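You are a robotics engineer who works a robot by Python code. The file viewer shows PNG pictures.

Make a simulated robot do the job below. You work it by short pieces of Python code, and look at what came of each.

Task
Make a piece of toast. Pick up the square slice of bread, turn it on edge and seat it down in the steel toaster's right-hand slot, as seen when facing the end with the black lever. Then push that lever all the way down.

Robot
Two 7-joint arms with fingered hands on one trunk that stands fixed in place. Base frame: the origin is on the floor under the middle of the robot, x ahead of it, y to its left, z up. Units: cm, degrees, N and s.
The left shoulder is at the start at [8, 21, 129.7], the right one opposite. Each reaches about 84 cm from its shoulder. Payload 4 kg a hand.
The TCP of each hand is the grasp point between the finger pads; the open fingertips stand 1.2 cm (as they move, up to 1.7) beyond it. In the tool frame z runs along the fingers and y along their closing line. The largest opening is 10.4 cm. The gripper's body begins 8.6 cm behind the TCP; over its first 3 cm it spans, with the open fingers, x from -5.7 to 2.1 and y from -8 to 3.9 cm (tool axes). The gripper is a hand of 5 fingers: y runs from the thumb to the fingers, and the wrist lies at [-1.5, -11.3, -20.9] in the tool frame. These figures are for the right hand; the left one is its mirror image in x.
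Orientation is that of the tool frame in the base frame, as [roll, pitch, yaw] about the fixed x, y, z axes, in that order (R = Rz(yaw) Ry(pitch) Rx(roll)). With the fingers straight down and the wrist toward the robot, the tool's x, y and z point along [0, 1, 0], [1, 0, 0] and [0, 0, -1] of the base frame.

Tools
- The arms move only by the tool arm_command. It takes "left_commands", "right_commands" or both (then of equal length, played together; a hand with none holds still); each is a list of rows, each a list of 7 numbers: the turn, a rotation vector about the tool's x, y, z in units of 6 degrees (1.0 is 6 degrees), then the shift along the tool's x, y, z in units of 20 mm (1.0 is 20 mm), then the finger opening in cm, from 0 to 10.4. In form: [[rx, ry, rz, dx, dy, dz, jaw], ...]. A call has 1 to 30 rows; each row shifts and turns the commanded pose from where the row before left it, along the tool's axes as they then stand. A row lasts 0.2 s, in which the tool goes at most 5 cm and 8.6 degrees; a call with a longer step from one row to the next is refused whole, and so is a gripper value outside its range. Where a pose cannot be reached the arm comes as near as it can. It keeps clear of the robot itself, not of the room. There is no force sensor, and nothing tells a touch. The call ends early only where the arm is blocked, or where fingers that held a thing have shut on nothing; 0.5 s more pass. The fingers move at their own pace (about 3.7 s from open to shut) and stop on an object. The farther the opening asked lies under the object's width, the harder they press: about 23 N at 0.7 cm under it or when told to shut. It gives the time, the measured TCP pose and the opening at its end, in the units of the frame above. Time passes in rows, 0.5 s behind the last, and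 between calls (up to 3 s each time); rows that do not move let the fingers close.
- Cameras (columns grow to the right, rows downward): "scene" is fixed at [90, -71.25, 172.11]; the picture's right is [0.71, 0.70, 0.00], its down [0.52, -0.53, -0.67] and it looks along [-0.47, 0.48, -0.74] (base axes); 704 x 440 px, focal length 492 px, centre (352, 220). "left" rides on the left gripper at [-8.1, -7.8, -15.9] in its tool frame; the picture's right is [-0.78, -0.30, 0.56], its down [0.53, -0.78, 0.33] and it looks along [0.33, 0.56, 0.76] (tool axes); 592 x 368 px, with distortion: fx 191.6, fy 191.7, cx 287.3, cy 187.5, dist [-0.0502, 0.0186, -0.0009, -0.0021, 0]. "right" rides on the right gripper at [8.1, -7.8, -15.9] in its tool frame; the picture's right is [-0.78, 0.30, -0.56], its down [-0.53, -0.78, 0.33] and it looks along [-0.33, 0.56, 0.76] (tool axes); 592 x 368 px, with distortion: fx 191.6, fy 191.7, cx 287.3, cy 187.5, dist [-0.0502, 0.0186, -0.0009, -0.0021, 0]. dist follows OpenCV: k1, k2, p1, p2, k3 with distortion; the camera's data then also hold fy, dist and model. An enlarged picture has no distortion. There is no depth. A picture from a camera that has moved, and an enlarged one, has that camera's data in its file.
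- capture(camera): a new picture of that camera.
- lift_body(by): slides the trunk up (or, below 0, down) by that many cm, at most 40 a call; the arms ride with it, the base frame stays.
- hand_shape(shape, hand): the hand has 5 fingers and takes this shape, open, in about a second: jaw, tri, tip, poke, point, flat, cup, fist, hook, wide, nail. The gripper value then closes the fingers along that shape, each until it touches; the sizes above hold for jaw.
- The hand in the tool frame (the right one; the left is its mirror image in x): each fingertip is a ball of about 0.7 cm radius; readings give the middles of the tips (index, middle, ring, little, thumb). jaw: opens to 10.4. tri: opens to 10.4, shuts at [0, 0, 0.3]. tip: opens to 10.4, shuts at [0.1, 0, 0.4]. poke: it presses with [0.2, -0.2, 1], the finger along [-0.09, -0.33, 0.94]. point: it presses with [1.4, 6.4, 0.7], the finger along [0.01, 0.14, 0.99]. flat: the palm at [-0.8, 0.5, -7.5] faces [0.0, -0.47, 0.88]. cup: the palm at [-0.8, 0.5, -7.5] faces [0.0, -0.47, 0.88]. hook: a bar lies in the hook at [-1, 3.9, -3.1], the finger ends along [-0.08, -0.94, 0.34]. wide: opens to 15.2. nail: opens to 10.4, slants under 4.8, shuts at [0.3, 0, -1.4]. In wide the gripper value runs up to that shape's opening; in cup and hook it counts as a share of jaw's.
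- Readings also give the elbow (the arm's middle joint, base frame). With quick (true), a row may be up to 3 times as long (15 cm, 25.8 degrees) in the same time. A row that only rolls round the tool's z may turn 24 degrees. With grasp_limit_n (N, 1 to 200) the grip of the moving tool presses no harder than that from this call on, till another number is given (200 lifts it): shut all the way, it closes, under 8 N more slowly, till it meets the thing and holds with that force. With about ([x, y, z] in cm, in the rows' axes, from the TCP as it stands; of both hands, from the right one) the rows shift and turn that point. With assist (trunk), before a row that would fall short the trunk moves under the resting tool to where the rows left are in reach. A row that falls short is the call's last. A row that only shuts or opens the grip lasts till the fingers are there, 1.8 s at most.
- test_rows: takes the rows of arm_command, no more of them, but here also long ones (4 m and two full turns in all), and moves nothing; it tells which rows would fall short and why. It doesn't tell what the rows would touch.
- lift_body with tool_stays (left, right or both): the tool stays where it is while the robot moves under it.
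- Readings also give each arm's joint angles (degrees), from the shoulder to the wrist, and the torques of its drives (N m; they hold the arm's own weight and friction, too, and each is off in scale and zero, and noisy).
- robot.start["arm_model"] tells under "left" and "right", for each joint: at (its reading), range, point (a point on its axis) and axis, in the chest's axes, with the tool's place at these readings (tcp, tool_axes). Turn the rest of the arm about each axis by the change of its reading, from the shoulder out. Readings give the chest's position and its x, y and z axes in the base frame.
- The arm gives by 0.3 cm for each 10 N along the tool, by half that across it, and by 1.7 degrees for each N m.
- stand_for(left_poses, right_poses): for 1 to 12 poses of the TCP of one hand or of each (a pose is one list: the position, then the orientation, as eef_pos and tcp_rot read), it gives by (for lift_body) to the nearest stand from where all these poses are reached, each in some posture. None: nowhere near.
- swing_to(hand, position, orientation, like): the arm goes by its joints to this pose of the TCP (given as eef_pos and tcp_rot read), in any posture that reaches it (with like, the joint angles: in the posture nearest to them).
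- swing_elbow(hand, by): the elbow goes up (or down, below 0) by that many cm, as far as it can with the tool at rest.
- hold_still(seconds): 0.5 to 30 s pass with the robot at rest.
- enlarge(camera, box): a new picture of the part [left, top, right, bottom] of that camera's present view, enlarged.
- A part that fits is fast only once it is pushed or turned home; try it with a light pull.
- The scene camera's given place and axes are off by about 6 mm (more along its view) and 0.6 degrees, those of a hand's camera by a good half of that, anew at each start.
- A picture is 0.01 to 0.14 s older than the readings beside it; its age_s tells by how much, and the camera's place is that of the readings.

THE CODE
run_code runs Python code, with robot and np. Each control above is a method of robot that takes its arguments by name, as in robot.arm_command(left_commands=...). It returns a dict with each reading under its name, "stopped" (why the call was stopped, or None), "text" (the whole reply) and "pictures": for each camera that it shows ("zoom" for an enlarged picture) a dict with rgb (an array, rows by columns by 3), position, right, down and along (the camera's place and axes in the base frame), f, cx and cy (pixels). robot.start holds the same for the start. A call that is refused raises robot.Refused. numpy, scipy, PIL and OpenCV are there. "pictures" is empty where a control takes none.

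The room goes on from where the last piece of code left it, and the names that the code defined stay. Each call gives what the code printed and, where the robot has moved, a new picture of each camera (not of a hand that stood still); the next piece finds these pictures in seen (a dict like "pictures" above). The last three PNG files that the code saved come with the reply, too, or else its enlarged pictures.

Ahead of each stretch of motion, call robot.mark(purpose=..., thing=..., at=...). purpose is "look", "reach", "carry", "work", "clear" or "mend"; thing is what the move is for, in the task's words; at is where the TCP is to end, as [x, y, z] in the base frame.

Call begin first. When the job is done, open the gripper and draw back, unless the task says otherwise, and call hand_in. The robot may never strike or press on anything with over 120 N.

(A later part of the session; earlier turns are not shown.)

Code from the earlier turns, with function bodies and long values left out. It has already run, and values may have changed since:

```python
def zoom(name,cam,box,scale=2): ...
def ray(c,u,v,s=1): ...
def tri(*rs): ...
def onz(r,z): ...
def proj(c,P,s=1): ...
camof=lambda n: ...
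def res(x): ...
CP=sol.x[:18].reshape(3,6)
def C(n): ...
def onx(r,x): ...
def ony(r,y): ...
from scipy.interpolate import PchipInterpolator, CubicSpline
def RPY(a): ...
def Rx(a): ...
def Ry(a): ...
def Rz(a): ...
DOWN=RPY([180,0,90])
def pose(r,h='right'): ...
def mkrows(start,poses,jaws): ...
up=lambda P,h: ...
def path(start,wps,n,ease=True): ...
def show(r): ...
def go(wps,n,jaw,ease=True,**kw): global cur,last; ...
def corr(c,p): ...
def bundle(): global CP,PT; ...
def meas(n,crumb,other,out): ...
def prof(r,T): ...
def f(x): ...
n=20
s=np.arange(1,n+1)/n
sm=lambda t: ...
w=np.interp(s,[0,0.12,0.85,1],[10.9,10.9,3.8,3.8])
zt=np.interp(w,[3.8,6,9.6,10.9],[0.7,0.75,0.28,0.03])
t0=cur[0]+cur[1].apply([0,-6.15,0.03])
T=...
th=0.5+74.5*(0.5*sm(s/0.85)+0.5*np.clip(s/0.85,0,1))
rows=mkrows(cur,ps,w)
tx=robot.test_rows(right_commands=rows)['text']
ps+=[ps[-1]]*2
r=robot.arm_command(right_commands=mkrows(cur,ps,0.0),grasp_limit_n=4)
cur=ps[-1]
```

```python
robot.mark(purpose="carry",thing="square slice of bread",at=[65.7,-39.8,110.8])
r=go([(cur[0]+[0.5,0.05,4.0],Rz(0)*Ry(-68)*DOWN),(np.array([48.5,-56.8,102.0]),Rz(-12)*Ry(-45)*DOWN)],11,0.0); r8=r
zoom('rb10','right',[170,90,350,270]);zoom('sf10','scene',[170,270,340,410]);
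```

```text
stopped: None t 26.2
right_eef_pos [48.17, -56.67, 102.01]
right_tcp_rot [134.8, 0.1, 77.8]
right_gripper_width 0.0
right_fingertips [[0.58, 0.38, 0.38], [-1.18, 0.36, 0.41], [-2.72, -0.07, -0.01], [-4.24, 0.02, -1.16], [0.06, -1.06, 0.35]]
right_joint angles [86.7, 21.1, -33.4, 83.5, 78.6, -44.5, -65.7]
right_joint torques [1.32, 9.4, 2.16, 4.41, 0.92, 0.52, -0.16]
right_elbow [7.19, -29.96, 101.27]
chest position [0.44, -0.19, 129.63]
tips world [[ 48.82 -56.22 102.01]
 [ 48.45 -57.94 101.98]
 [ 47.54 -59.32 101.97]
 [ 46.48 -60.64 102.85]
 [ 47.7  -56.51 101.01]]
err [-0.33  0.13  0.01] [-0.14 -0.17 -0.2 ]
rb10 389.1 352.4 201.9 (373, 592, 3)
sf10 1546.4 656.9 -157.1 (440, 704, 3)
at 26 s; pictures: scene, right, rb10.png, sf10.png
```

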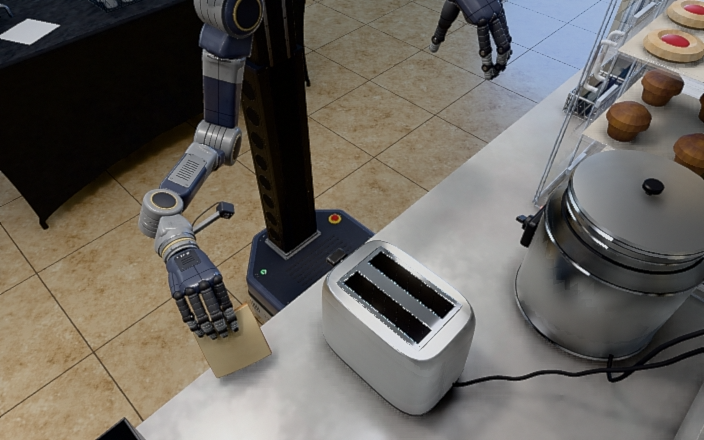

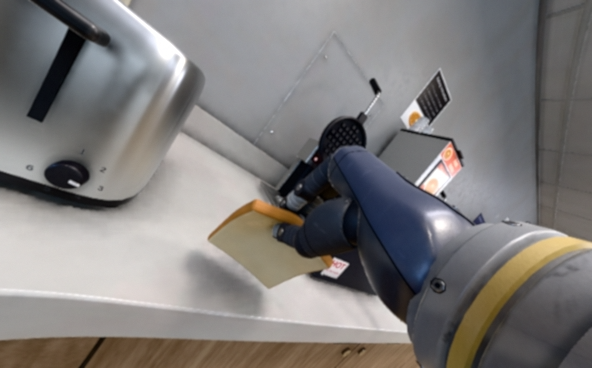

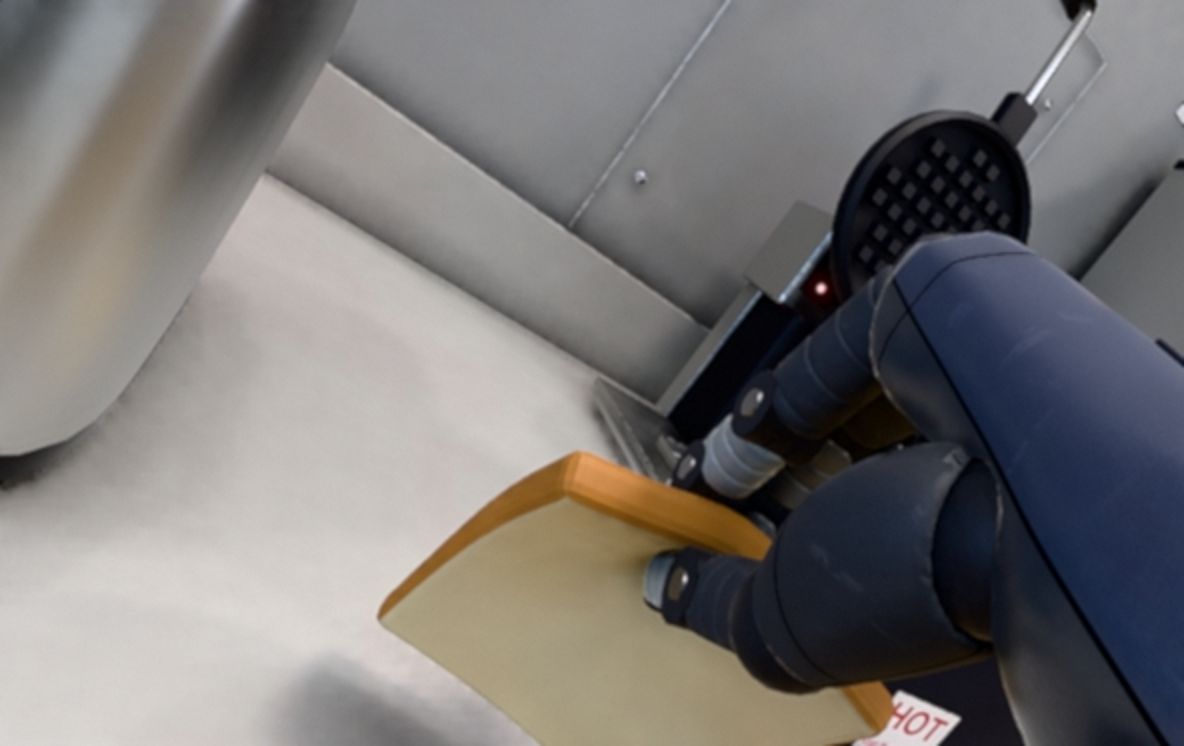

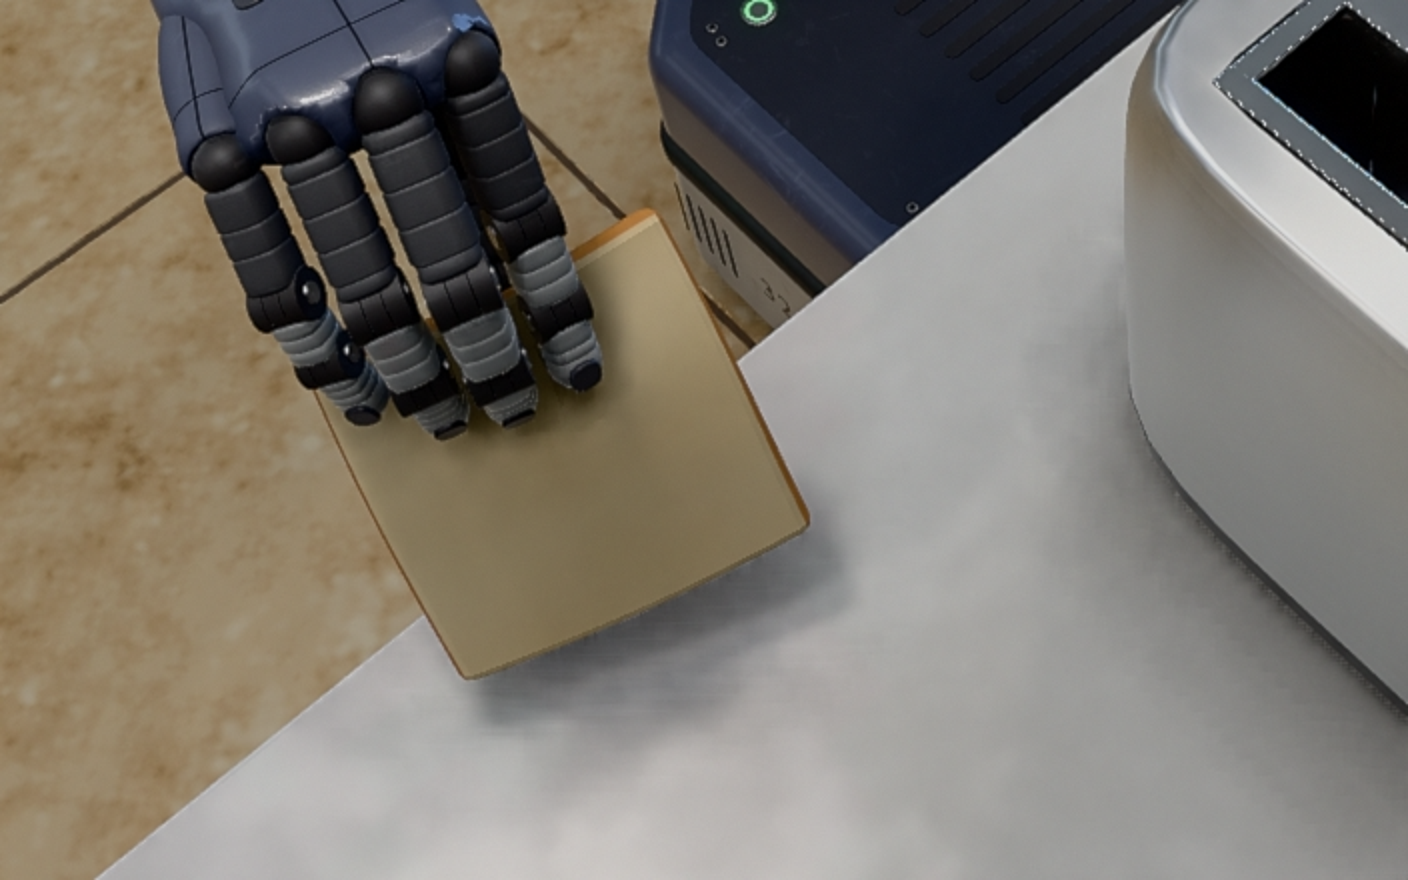

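```python
rc=corr(seen['right'],CP[1]); p,R=pose(r8)
for k,a,b in [('top+x',ray(C('rb10'),578,455,2),(652,213)),('bot+x',ray(C('rb10'),380,615,2),(808,524)),('bot-x',ray(rc,269,288),(467,679))]:
    q,e=tri(a,ray(C('sf10'),*b,2)); print(k,q,e,R.inv().apply(q-p))
for tilt in (0,8,15):
    JR=Rz(-90)*Ry(-tilt)*DOWN
    wps=[(np.array([52,-55,113.0]),Rz(-35)*Ry(-25)*DOWN),(np.array([58,-49,120.0]),Rz(-63)*Ry(-14)*DOWN),(np.array([66.2,-39.9,120.0]),JR)]
    ps=path(cur,wps,20); ps+=path(ps[-1],[(ps[-1][0]-[0,0,9.5],JR)],6)
    print(tilt,robot.test_rows(right_commands=mkrows(cur,ps,0.0))['text'].split('\n')[0])
for q,Q in ps[:20:2]: print(q,'cam',q+Q.apply([8.1,-7.8,-15.9]),'corner',q+Q.apply([4.7,-2,8]))
```

```text
top+x [ 47.25 -52.28 102.91] [0.06 0.06] [ 4.09 -0.64 -1.93]
bot+x [ 52.75 -53.05  94.24] [0. 0.] [ 4.52 -2.9   8.11]
bot-x [ 49.05 -61.91  92.87] [0.02 0.02] [-4.92 -5.1   7.85]
0 every row is in reach
8 every row is in reach
15 every row is in reach
[ 48.56 -56.8  102.37] cam [ 34.05 -45.26 108.31] corner [ 53.64 -53.11  95.25]
[ 49.03 -56.69 104.64] cam [ 35.79 -44.37 111.85] corner [ 53.81 -53.18  97.23]
[ 50.12 -56.16 108.49] cam [ 39.53 -42.65 117.7 ] corner [ 54.43 -52.91 100.69]
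[ 51.57 -55.27 112.12] cam [ 44.08 -40.89 122.91] corner [ 55.58 -52.25 104.07]
[ 53.3  -53.96 115.43] cam [ 48.96 -39.21 127.39] corner [ 57.25 -51.16 107.27]
[ 55.46 -51.73 118.57] cam [ 54.41 -37.27 131.57] corner [ 59.46 -49.15 110.36]
[ 57.96 -49.04 120.  ] cam [ 59.95 -35.19 133.54] corner [ 62.14 -46.89 111.75]
[ 60.89 -45.89 120.  ] cam [ 65.54 -32.75 133.61] corner [ 65.31 -44.47 111.72]
[ 64.04 -42.36 120.  ] cam [ 70.88 -30.09 133.49] corner [ 68.66 -41.83 111.72]
[ 65.9  -40.25 120.  ] cam [ 73.83 -28.51 133.36] corner [ 70.59 -40.29 111.75]
at 26 s; pictures: scene
```

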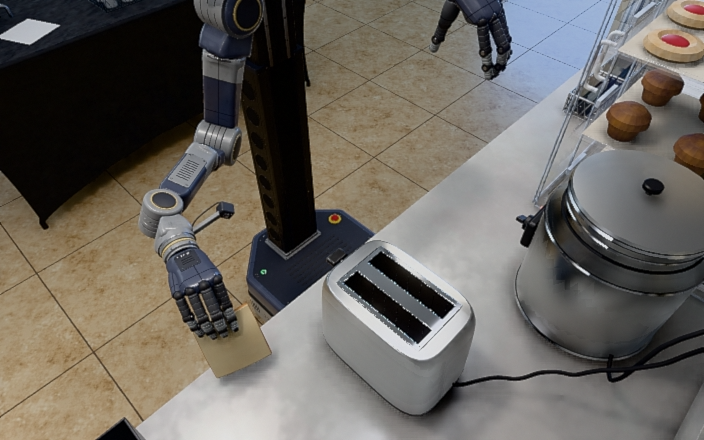

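```python
JR=Rx(-12)*Rz(-78)*DOWN
wps=[(np.array([52,-55,113.0]),Rz(-32)*Ry(-27)*DOWN),(np.array([58,-49.5,120.8]),Rz(-56)*Ry(-17)*DOWN),(np.array([66.6,-40.2,120.4]),JR)]
r=go(wps,20,0.0); r9=r
zoom('rb11','right',[140,110,360,340]);zoom('sf11','scene',[310,170,490,355]);zoom('lb11','left',[400,0,592,150]);
```

```text
stopped: None t 30.6
right_eef_pos [66.23, -40.08, 120.42]
right_tcp_rot [168.2, 2.3, 11.9]
right_gripper_width 0.0
right_fingertips [[0.58, 0.38, 0.38], [-1.18, 0.36, 0.41], [-2.72, -0.07, -0.01], [-4.19, 0.08, -1.27], [0.06, -1.06, 0.35]]
right_joint angles [16.4, 83.3, -36.5, 40.7, -10.6, -105.8, 66.6]
right_joint torques [1.18, 18.52, 1.48, 1.94, -1.05, 0.32, -0.09]
right_elbow [36.16, -30.71, 124.67]
chest position [0.46, -0.14, 129.42]
tips world [[ 66.88 -40.4  120.1 ]
 [ 65.15 -40.75 120.14]
 [ 63.56 -40.57 120.52]
 [ 62.15 -40.76 121.85]
 [ 66.07 -39.13 119.86]]
err [-0.37  0.12  0.02] [-0.02 -0.18  0.16]
rb11 302.0 355.9 124.7 (373, 592, 3)
sf11 1170.3 237.8 118.9 (440, 704, 3)
lb11 457.1 -151.3 462.4 (373, 592, 3)
at 31 s; pictures: scene, right, rb11.png, sf11.png, lb11.png
```

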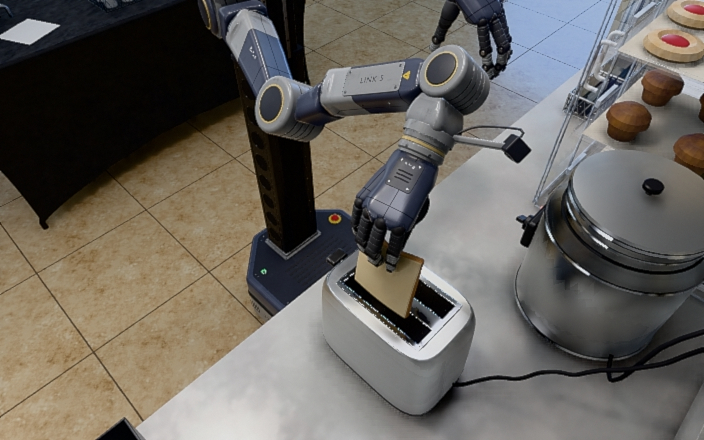

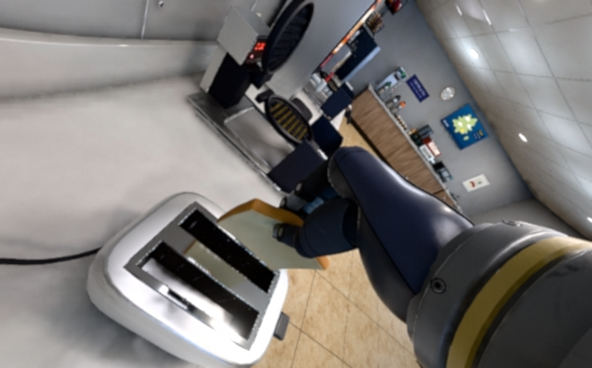

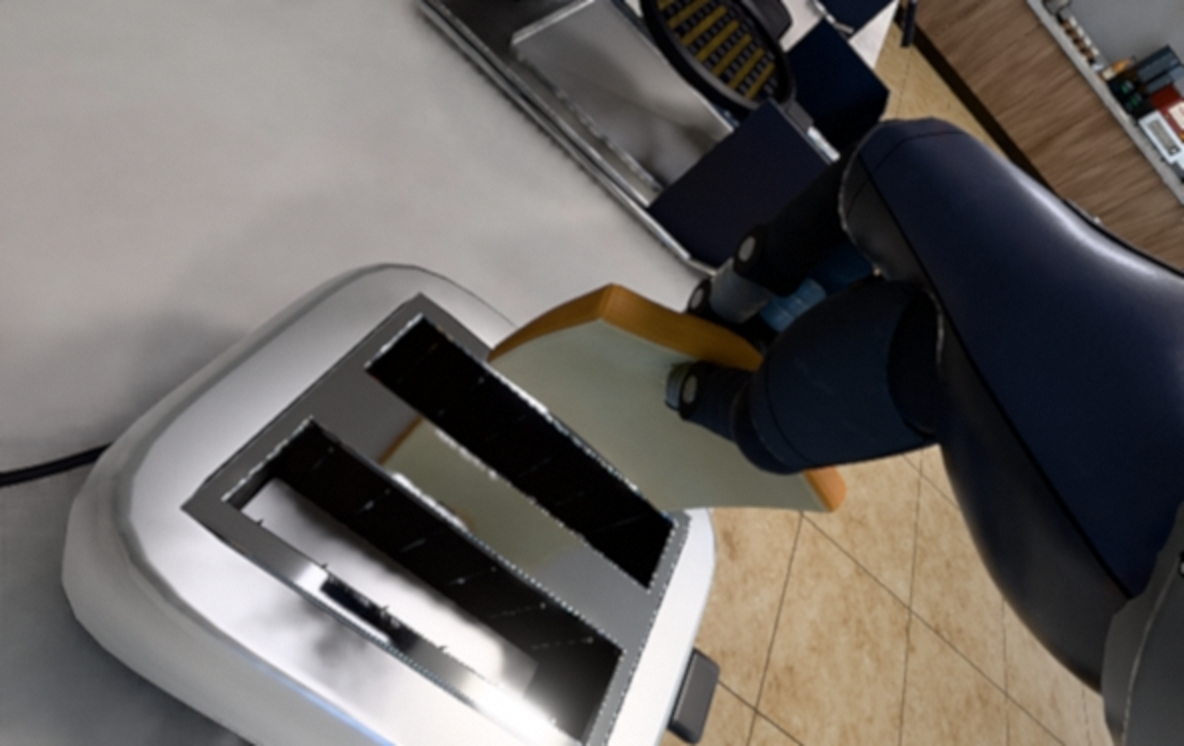

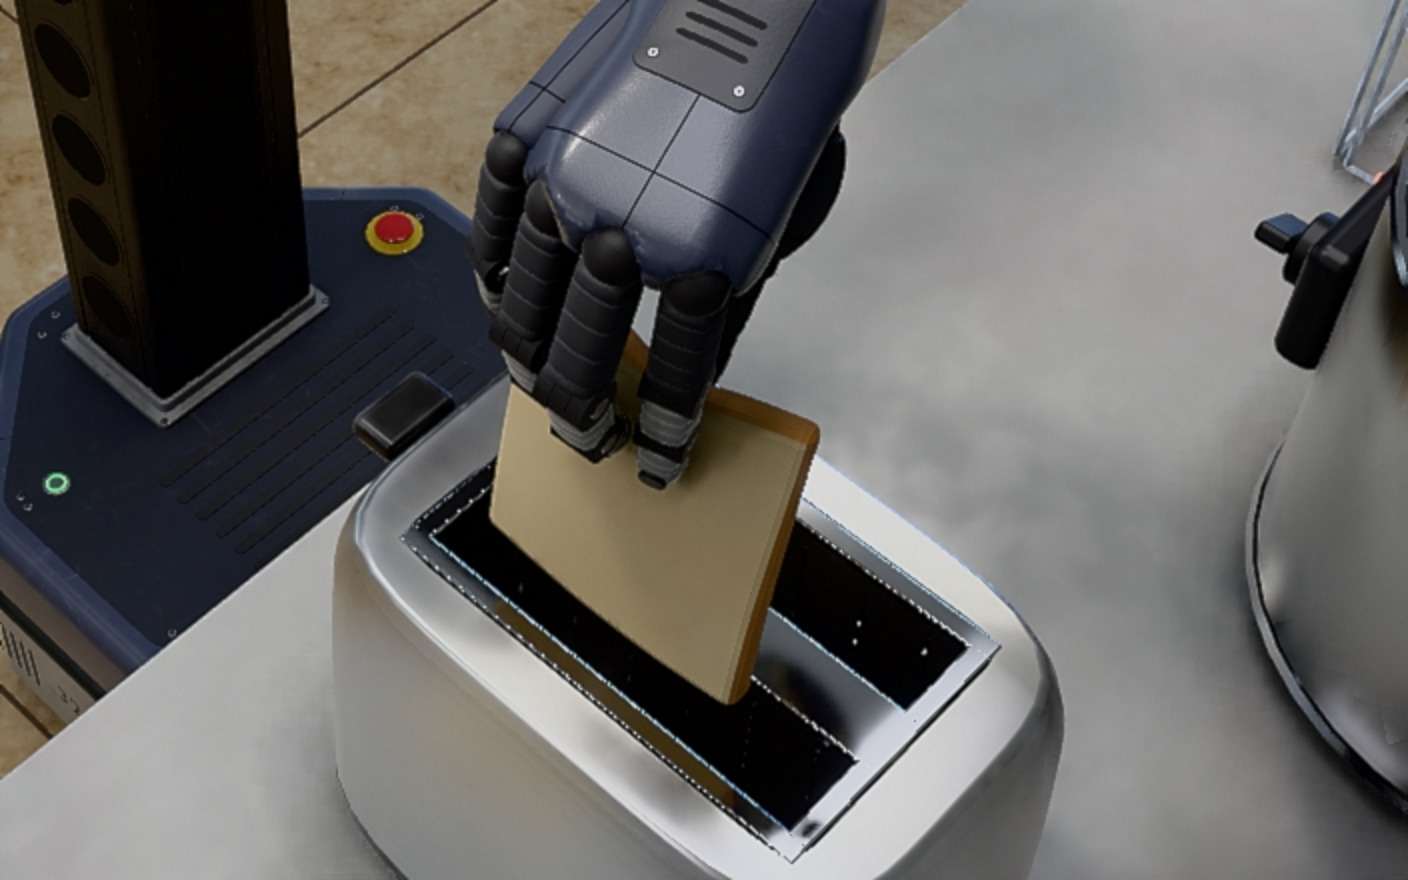

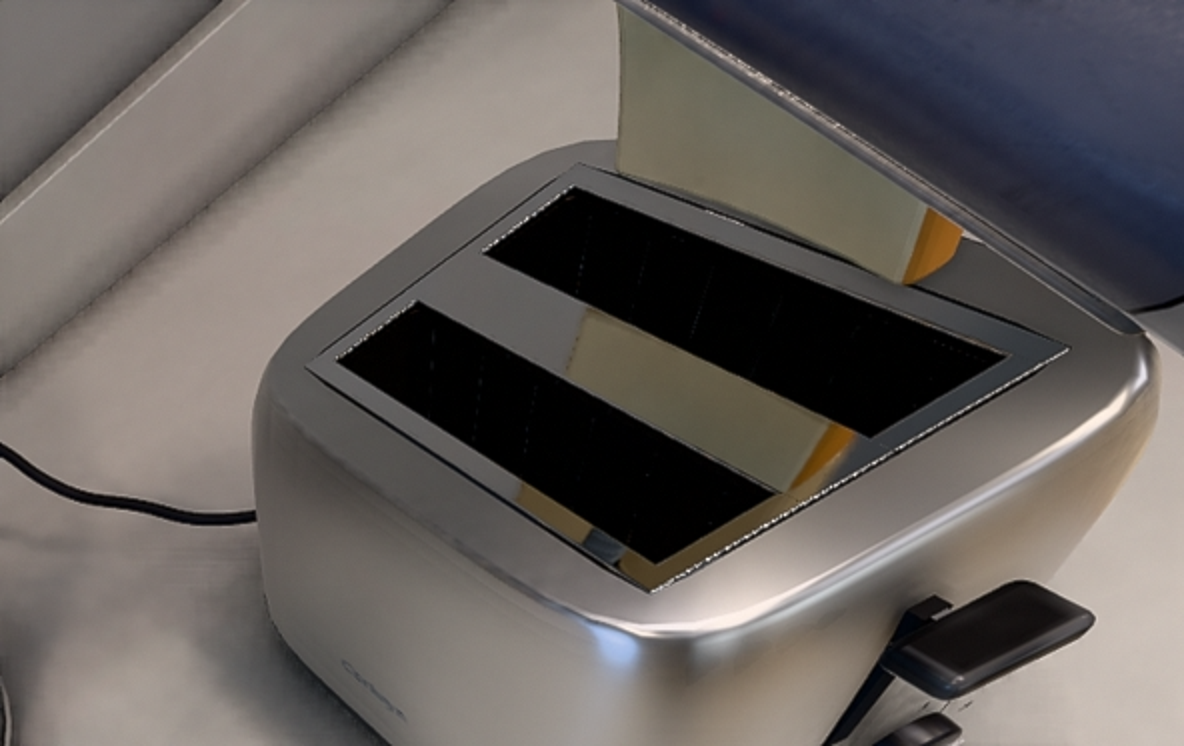

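```python
t3=lambda **o: tri(*[ray(C(n),*uv,2) for n,uv in o.items()])
print('slot far r',*t3(rb11=(420,314),lb11=(574,186),sf11=(789,831)))
print('slot far l',*t3(rb11=(365,370),lb11=(483,252),sf11=(858,761)))
print('slot near r',*t3(rb11=(677,518),lb11=(1008,355),sf11=(429,536)))
print('slot near l',*t3(rb11=(648,590),lb11=(870,438)))
print('bot far, left face',*t3(rb11=(491,365),lb11=(619,171)))
print('bot far, left face',*t3(rb11=(491,365),lb11=(619,171),sf11=(749,686)))
print('bot near, left face',*t3(rb11=(661,511),lb11=(902,283)))
print('bot near, right face',*t3(lb11=(953,255),sf11=(490,520)))
print('top far right face',*t3(rb11=(613,285),sf11=(806,446)))
print('top far left face',*t3(rb11=(602,318),sf11=(818,426)))
print('top near left face',onz(ray(C('rb11'),828,511,2),122.2),onz(ray(C('rb11'),828,511,2),122.6))
for uv in [(492,523),(545,573),(600,618),(660,660),(724,702)]: print('bottom edge r face',onz(ray(C('sf11'),*uv,2),112.0))
for uv in [(619,171),(720,203),(810,240),(902,283)]: print('bottom edge l face',onz(ray(C('lb11'),*uv,2),112.0))
```

```text
slot far r [ 73.65 -41.42 108.96] [0.24 0.12 0.14]
slot far l [ 73.63 -38.21 109.01] [0.16 0.1  0.08]
slot near r [ 58.72 -41.51 109.09] [0.15 0.02 0.14]
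slot near l [ 58.74 -38.23 108.92] [0.08 0.08]
bot far, left face [ 70.49 -40.06 111.74] [0.06 0.06]
bot far, left face [ 70.47 -40.   111.83] [0.06 0.08 0.03]
bot near, left face [ 61.08 -39.98 111.6 ] [0.09 0.09]
bot near, right face [ 60.87 -41.   111.8 ] [0. 0.]
top far right face [ 70.23 -38.43 121.71] [0.14 0.14]
top far left face [ 69.93 -37.53 121.48] [0.12 0.12]
top near left face [ 61.9  -37.14 122.2 ] [ 62.27 -36.81 122.6 ]
bottom edge r face [ 61.09 -41.13 112.  ]
bottom edge r face [ 63.53 -41.34 112.  ]
bottom edge r face [ 65.81 -41.36 112.  ]
bottom edge r face [ 68.07 -41.2  112.  ]
bottom edge r face [ 70.34 -40.97 112.  ]
bottom edge l face [ 70.28 -39.91 112.  ]
bottom edge l face [ 66.76 -40.06 112.  ]
bottom edge l face [ 63.75 -39.97 112.  ]
bottom edge l face [ 60.87 -39.77 112.  ]
at 31 s; pictures: none, as the robot has not moved
```

```python
b=np.array([65.7,-40.7,111.55]); off=cur[0]-b
def ins(a,bb): return (np.array(bb)+Rx(a).apply(off),Rx(a)*cur[1])
wps=[ins(6,[66.0,-39.88,109.9]),ins(9.5,[66.05,-39.88,106.5]),ins(9.5,[66.05,-39.88,102.6])]
ps=path(cur,wps,14)
tx=robot.test_rows(right_commands=mkrows(cur,ps,0.0))['text'];print(tx,wps[-1][0])
if tx.startswith('every row'):
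    robot.mark(purpose="carry",thing="square slice of bread",at=[66.6,-40.7,111.45])
    r=go(wps,14,0.0); r10=r
    zoom('rb12','right',[150,110,380,350]);zoom('sf12','scene',[320,215,480,355]);zoom('lb12','left',[400,0,592,150]);
```

```text
every row is in reach
right fingertips at the last pose, as now bent (base frame): [[67.4, -41.0, 111.0], [65.6, -41.3, 111.0], [64.0, -41.3, 111.5], [62.6, -41.7, 112.7], [66.5, -39.8, 111.1]] [ 66.95 -40.85 111.41]
stopped: None t 33.8
right_eef_pos [66.66, -40.64, 111.3]
right_tcp_rot [177.2, 0.4, 12.0]
right_gripper_width 0.0
right_fingertips [[0.58, 0.38, 0.38], [-1.18, 0.36, 0.41], [-2.72, -0.07, -0.01], [-4.19, 0.08, -1.27], [0.06, -1.06, 0.35]]
right_joint angles [18.4, 75.1, -31.5, 40.3, -7.5, -99.5, 70.1]
right_joint torques [1.35, 17.74, 1.08, 2.63, -0.9, 0.24, -0.12]
right_elbow [34.87, -31.07, 120.28]
chest position [0.44, -0.18, 129.43]
tips world [[ 67.31 -40.91 110.93]
 [ 65.58 -41.26 110.92]
 [ 63.98 -41.14 111.33]
 [ 62.57 -41.53 112.6 ]
 [ 66.5  -39.61 110.9 ]]
err [-0.29  0.21 -0.11] [-0.32 -0.19  0.01]
rb12 288.8 329.7 119.1 (373, 592, 3)
sf12 1546.4 201.1 15.7 (440, 704, 3)
lb12 457.1 -151.3 462.4 (373, 592, 3)
at 34 s; pictures: scene, right, rb12.png, sf12.png, lb12.png
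```

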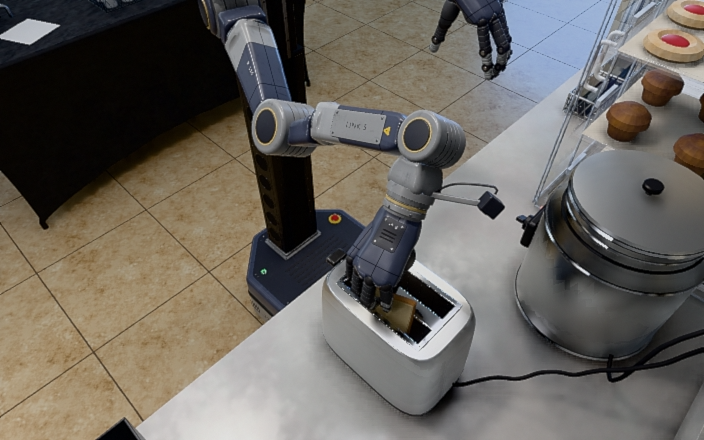

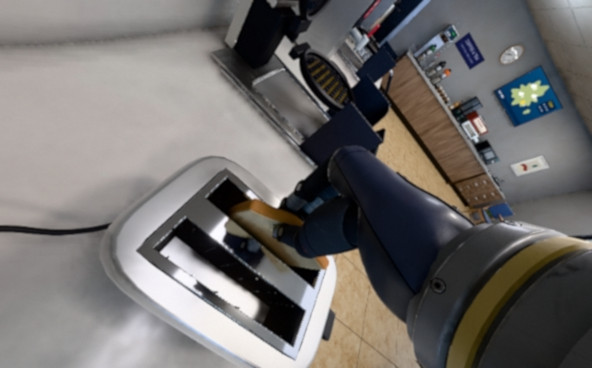

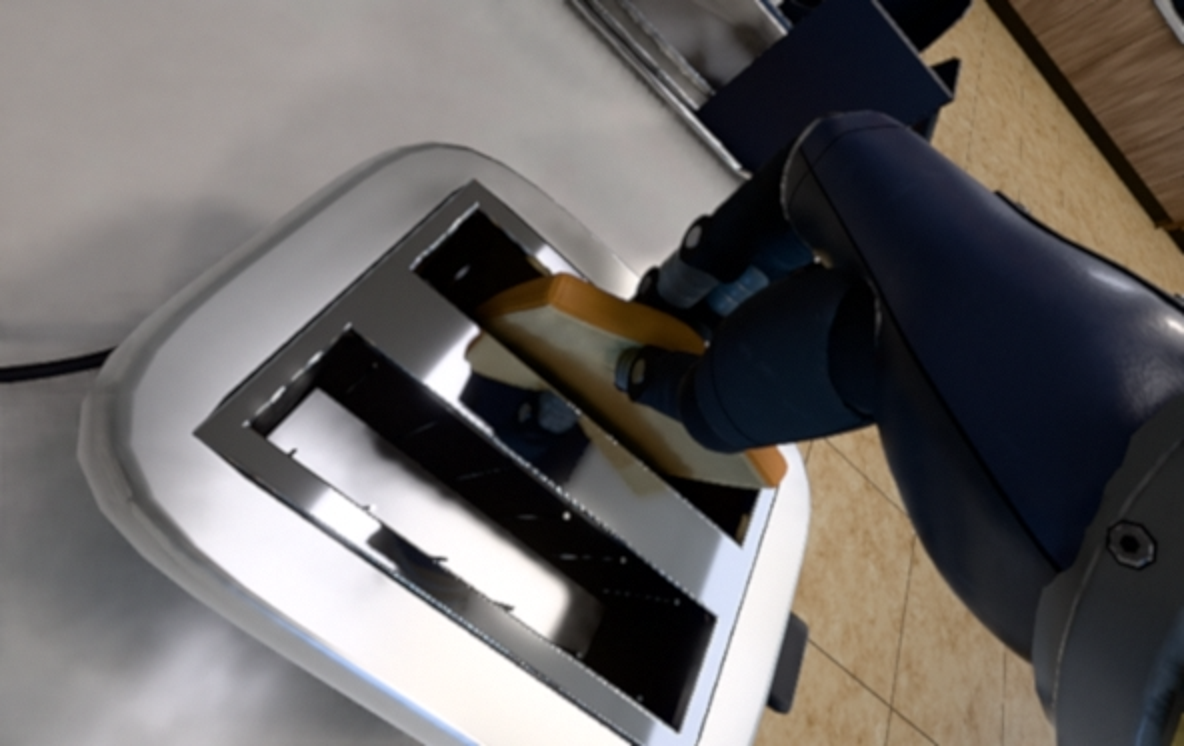

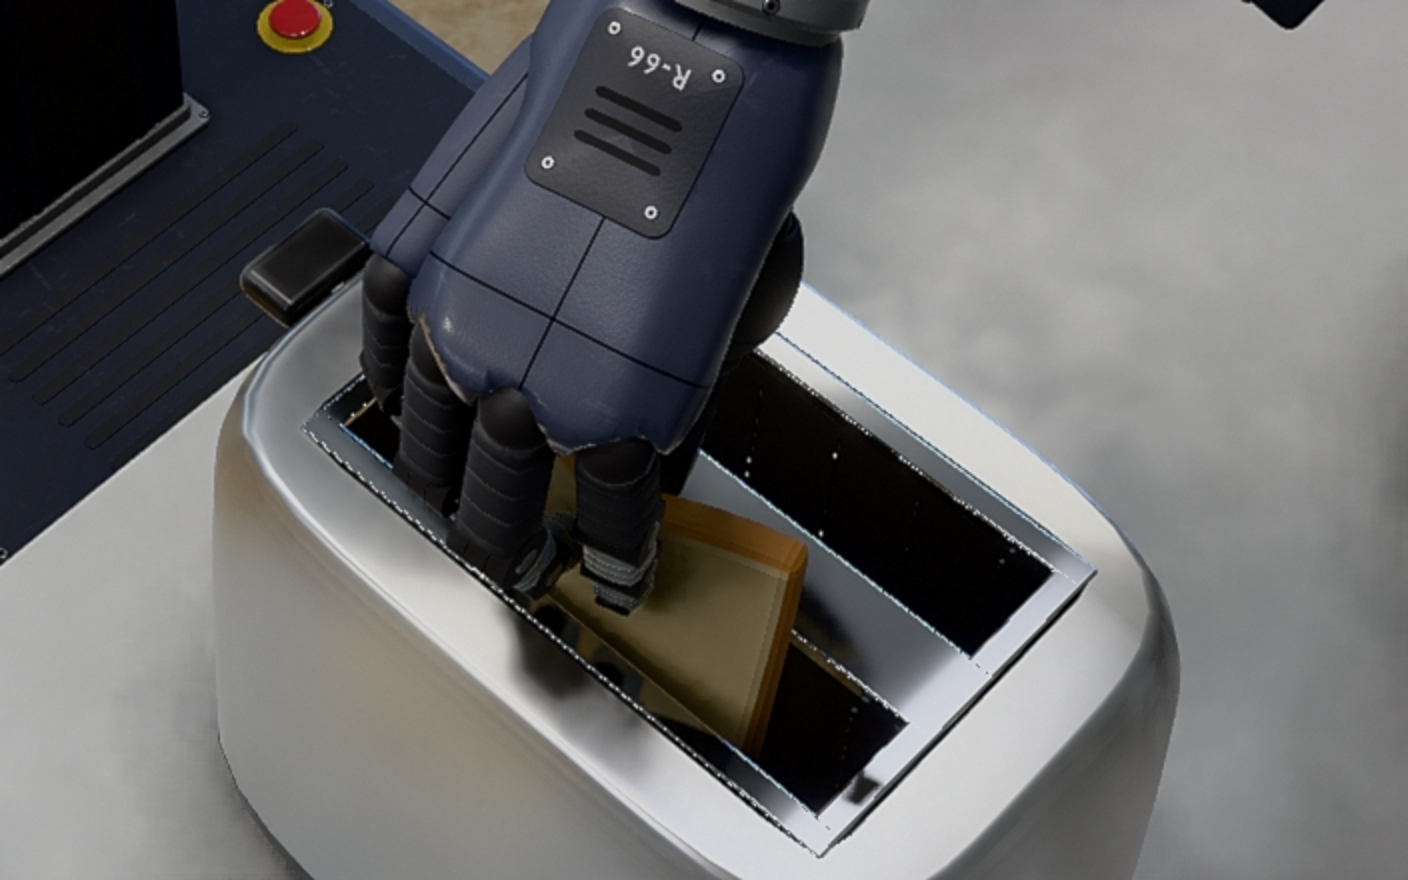

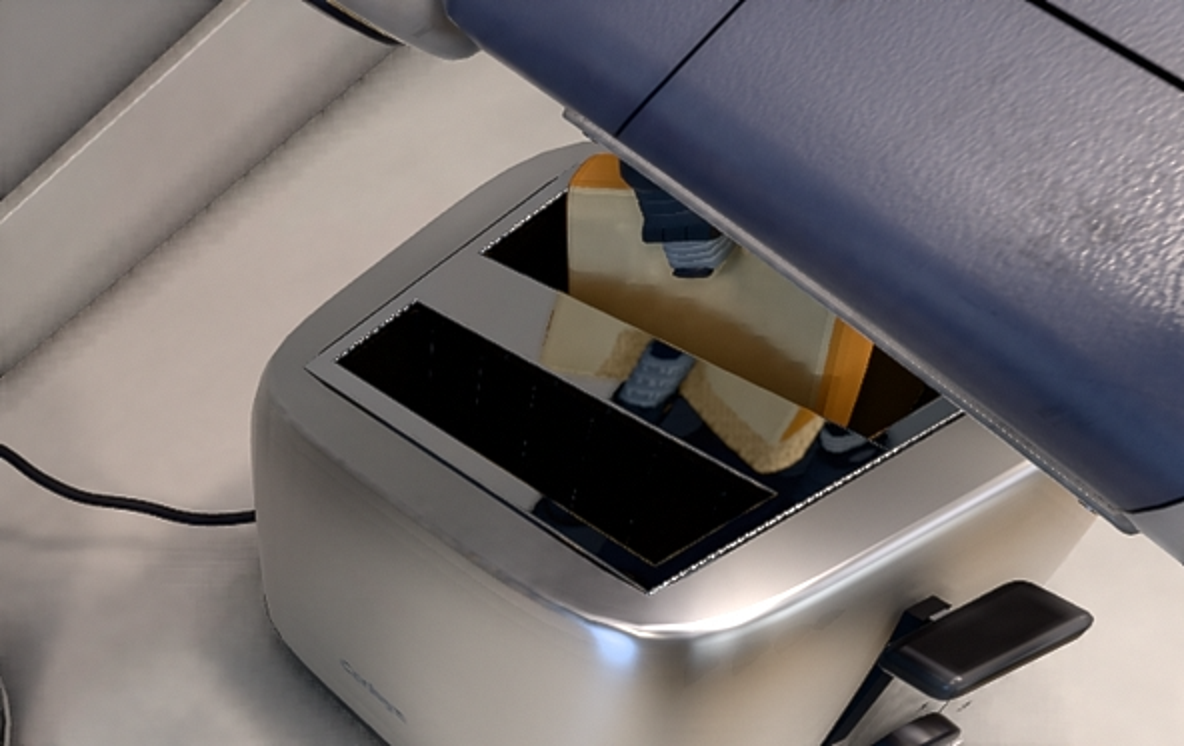

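```python
LR=Ry(-42)*DOWN
ps=[cur]*2+path(cur,[(cur[0]+[0,0.6,4.5],cur[1]),(np.array([61.5,-39,118.0]),Rz(-48)*Ry(-15)*DOWN),(np.array([52.4,-37.25,112.5]),LR)],18)
rows=mkrows(cur,ps,5.5)
ps2=path(ps[-1],[(np.array([52.4,-37.25,99.0]),LR)],8)
tx=robot.test_rows(right_commands=mkrows(cur,ps+ps2,5.5))['text'];print(tx)
if tx.startswith('every row'):
    robot.mark(purpose="clear",thing="square slice of bread",at=[52.1,-37.1,112.5])
    r=robot.arm_command(right_commands=rows); cur=ps[-1]; last=r11=r; show(r)
    zoom('rb13','right',[130,60,380,300]);zoom('sf13','scene',[300,195,480,355]);zoom('lb13','left',[400,0,592,170]);
```

```text
every row is in reach
right fingertips at the last pose, as now bent (base frame): [[52.7, -36.6, 99.0], [52.7, -38.4, 98.9], [52.1, -39.9, 99.0], [51.4, -41.4, 100.0], [51.6, -37.2, 98.1]]
Traceback (most recent call last):
  File "code26", line 9, in <module>
    r=robot.arm_command(right_commands=rows); cur=ps[-1]; last=r11=r; show(r)
Refused: row 9 steps farther than a row can; nothing moved
at 34 s; pictures: scene
```

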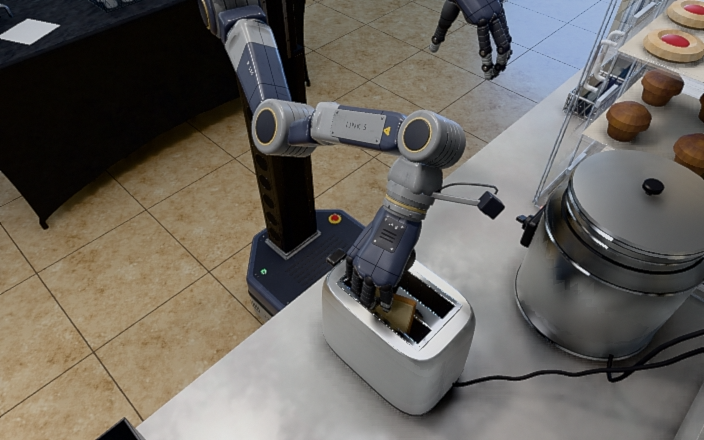

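```python
ps=[cur]*2+path(cur,[(cur[0]+[0,0.6,4.5],cur[1]),(np.array([61.5,-39,118.0]),Rz(-48)*Ry(-15)*DOWN),(np.array([52.4,-37.25,112.5]),LR)],21)
rows=mkrows(cur,ps,5.5); print(np.linalg.norm(np.array(rows)[:,:3],axis=1).max()*6)
r=robot.arm_command(right_commands=rows); cur=ps[-1]; last=r11=r; show(r)
zoom('rb13','right',[130,60,380,300]);zoom('sf13','scene',[300,195,480,355]);zoom('lb13','left',[400,0,592,170]);
```

```text
7.672990357289034
stopped: None t 39.5
right_eef_pos [52.26, -37.26, 112.59]
right_tcp_rot [138.2, 0.2, 90.1]
right_gripper_width 5.48
right_fingertips [[0.6, 3.5, 0.36], [-1.07, 3.41, 0.33], [-2.82, 3.53, -0.04], [-4.19, 3.63, -1.23], [0.01, -3.52, 0.35]]
right_joint angles [79.6, 20.5, -47.2, 114.2, 47.2, -52.5, -23.2]
right_joint torques [1.09, 7.78, 2.2, 3.5, 0.35, 0.99, -0.09]
right_elbow [8.3, -30.37, 101.22]
chest position [0.31, -0.08, 129.75]
tips world [[ 55.11 -36.65 114.65]
 [ 55.02 -38.32 114.62]
 [ 54.87 -40.07 114.98]
 [ 54.15 -41.44 115.94]
 [ 49.87 -37.26 109.98]]
rb13 289.5 345.9 197.8 (373, 592, 3)
sf13 1353.1 247.5 68.8 (440, 704, 3)
lb13 404.7 -66.2 409.4 (373, 592, 3)
at 40 s; pictures: scene, right, rb13.png, sf13.png, lb13.png
```

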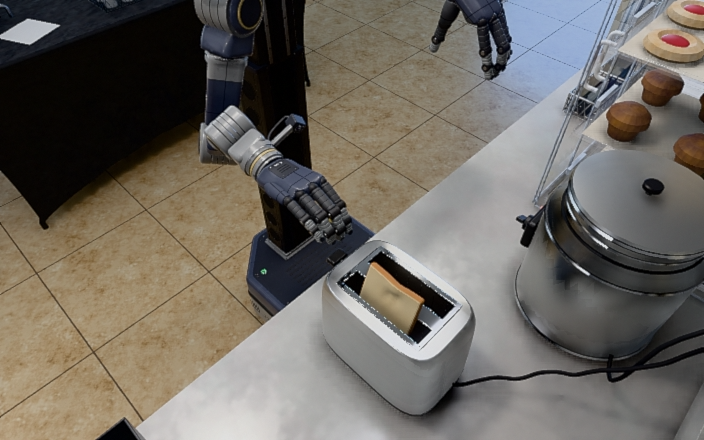

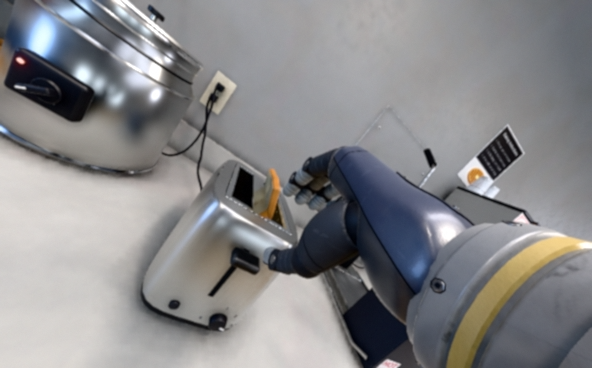

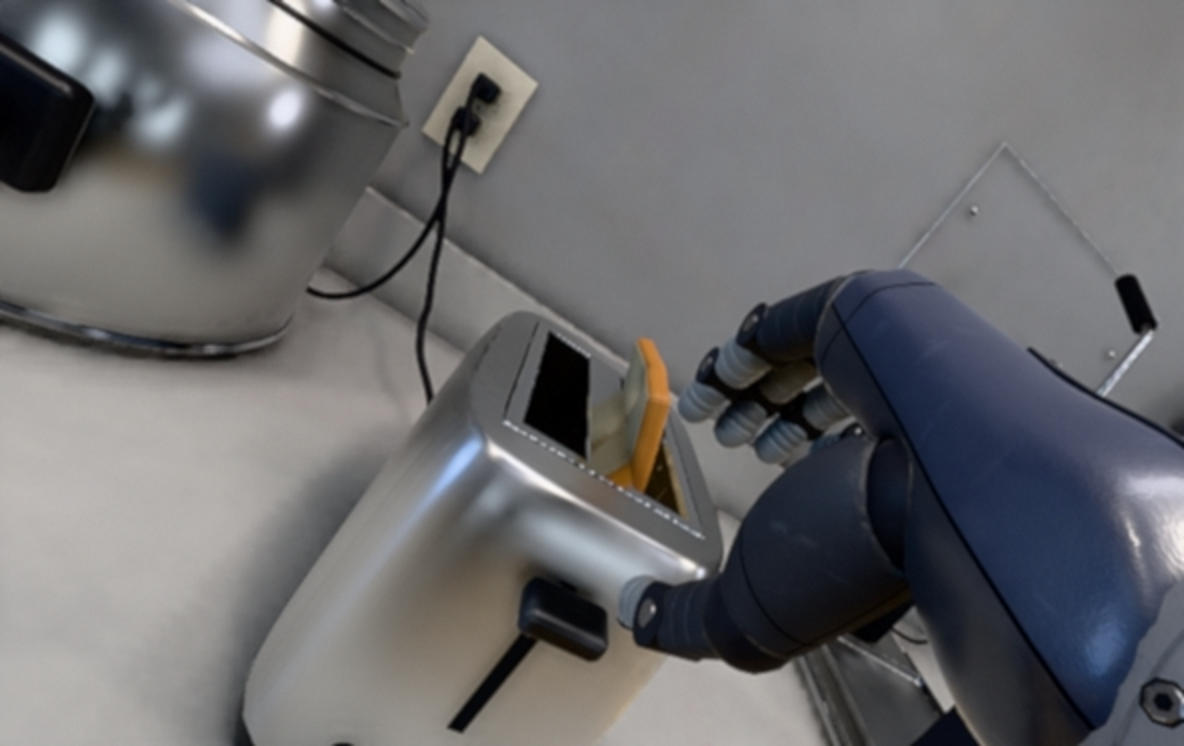

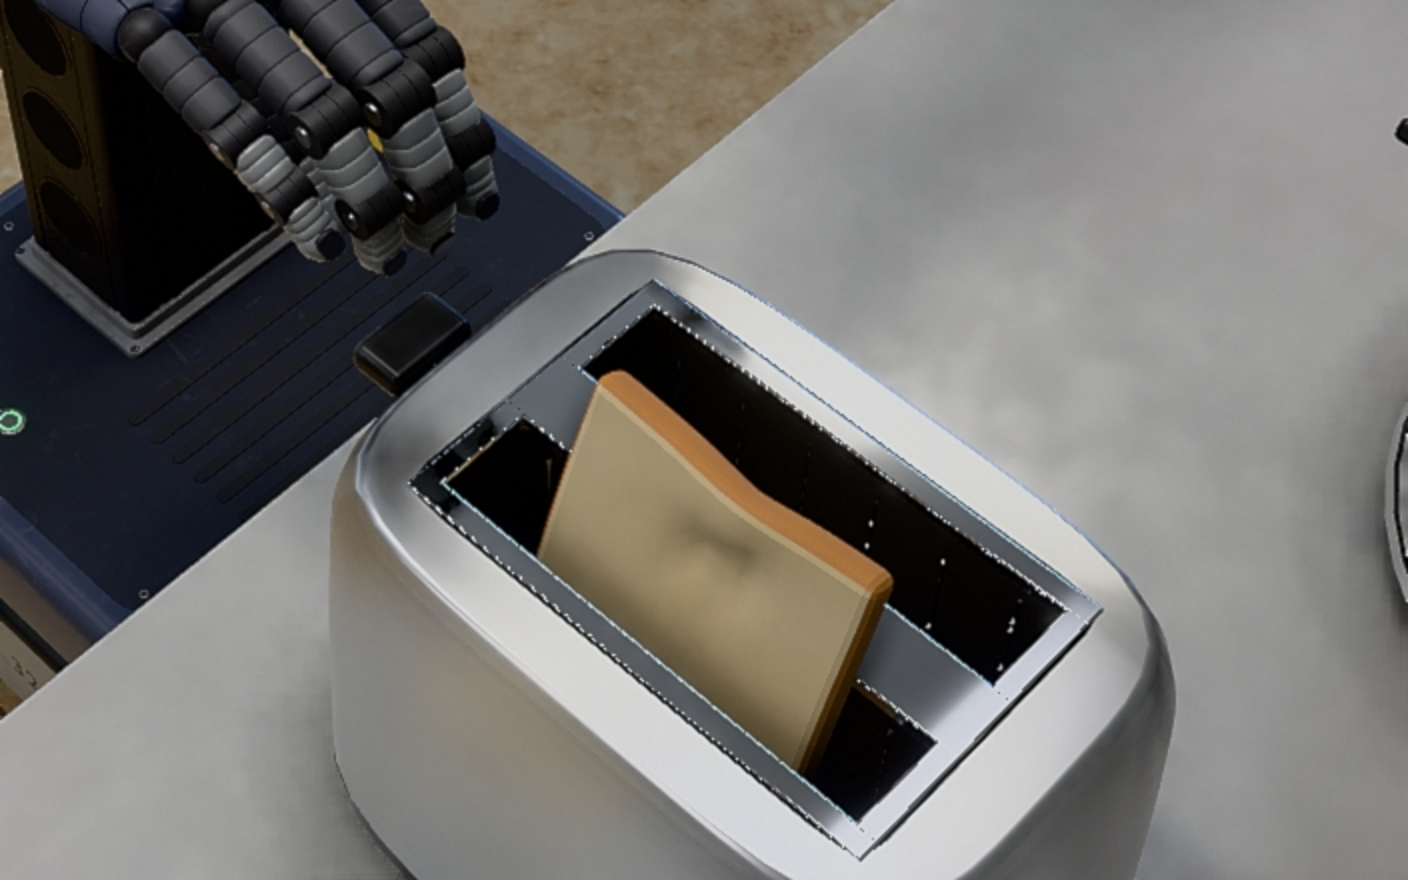

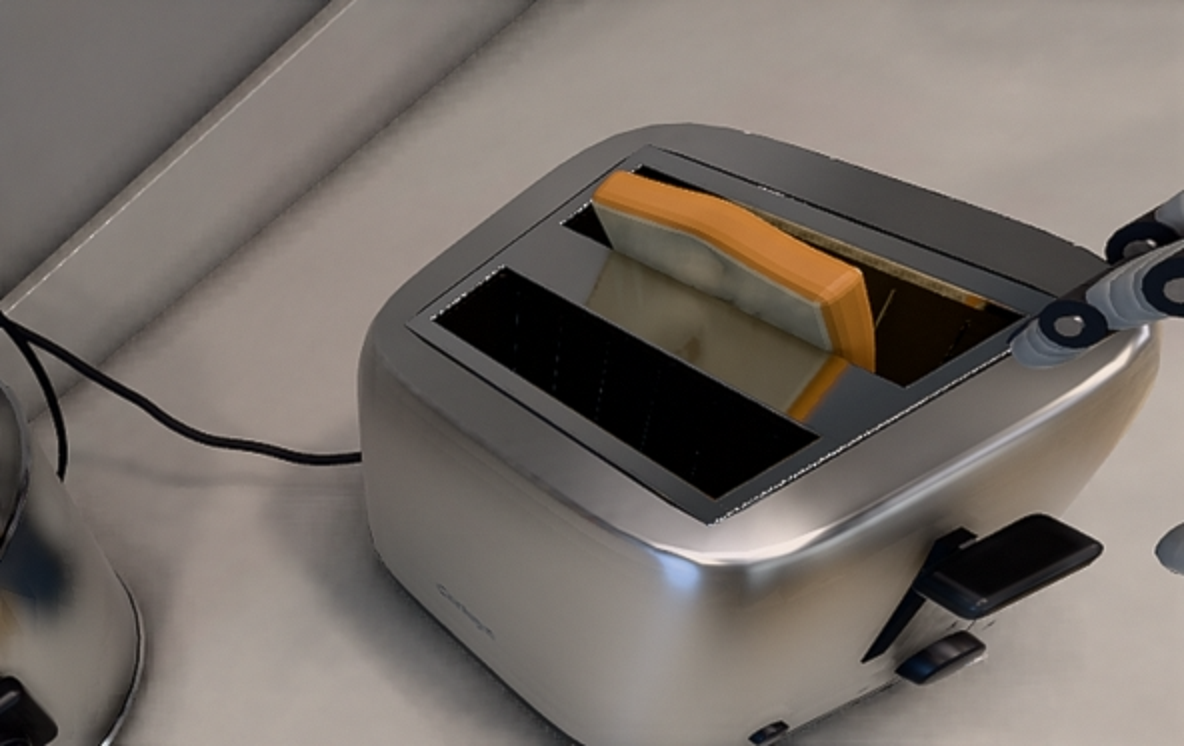

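```python
print('slice top near',*t3(sf13=(613,374),lb13=(838,283),rb13=(658,395)))
print('slice top far',*t3(sf13=(880,584),lb13=(607,183),rb13=(646,340)))
print('lever top',*t3(sf13=(410,335),lb13=(1013,557),rb13=(567,610)))
print('track bottom l',*t3(rl8=(520,394),rb13=(448,724),rl=(471,429)))
print('track bottom r',*t3(rl8=(550,414),rb13=(461,732),rl=(505,449)))
print('lever underside',onx(ray(C('rl8'),790,241,2),53.8),onx(ray(C('rl8'),672,155,2),53.8))
print('lever outline',[onz(ray(C('lb13'),*uv,2),106.3) for uv in [(922,587),(972,616),(1103,549),(1040,513)]])
print('dial top',onx(ray(C('rl8'),600,530,2),53.0))
robot.mark(purpose="reach",thing="black lever of the toaster",at=[52.4,-37.2,107.5])
r=robot.hand_shape(shape="poke",hand="right"); show(r); r12=r
zoom('rb14','right',[180,140,380,340]);zoom('sf14','scene',[270,170,400,290]);
```

```text
slice top near [ 61.26 -37.27 112.58] [0.1  0.18 0.22]
slice top far [ 70.66 -37.41 112.58] [0.09 0.09 0.14]
lever top [ 52.79 -36.94 106.42] [0.1  0.22 0.28]
track bottom l [ 54.28 -36.68  97.98] [0.14 0.13 0.09]
track bottom r [ 54.26 -37.34  97.94] [0.18 0.16 0.04]
lever underside [ 53.8  -38.74 105.52] [ 53.8  -35.71 105.38]
lever outline [array([ 53.4 , -35.25, 106.3 ]), array([ 51.85, -35.28, 106.3 ]), array([ 51.88, -38.63, 106.3 ]), array([ 53.76, -38.71, 106.3 ])]
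dial top [ 53.   -40.29  95.91]
stopped: None t 41.1
right_eef_pos [52.13, -37.18, 112.52]
right_tcp_rot [138.2, 0.3, 90.0]
right_gripper_width 0.0
right_fingertips [[0.19, -0.03, 0.33], [-0.89, -0.4, -4.17], [-2.54, -0.68, -4.9], [-3.78, -0.88, -5.57], [1.27, 0.0, -3.61]]
right_joint angles [79.6, 20.4, -47.2, 114.2, 47.1, -52.5, -23.2]
right_joint torques [1.51, 7.2, 2.17, 3.39, 0.31, 0.99, -0.16]
right_elbow [8.3, -30.37, 101.22]
chest position [0.31, -0.08, 129.75]
tips world [[ 52.33 -36.99 112.25]
 [ 49.05 -38.06 115.37]
 [ 48.36 -39.7  115.73]
 [ 47.76 -40.94 116.11]
 [ 49.72 -35.9  115.2 ]]
rb14 346.9 308.5 87.1 (373, 592, 3)
sf14 1804.2 414.3 183.3 (440, 704, 3)
at 41 s; pictures: scene, right, rb14.png, sf14.png
```

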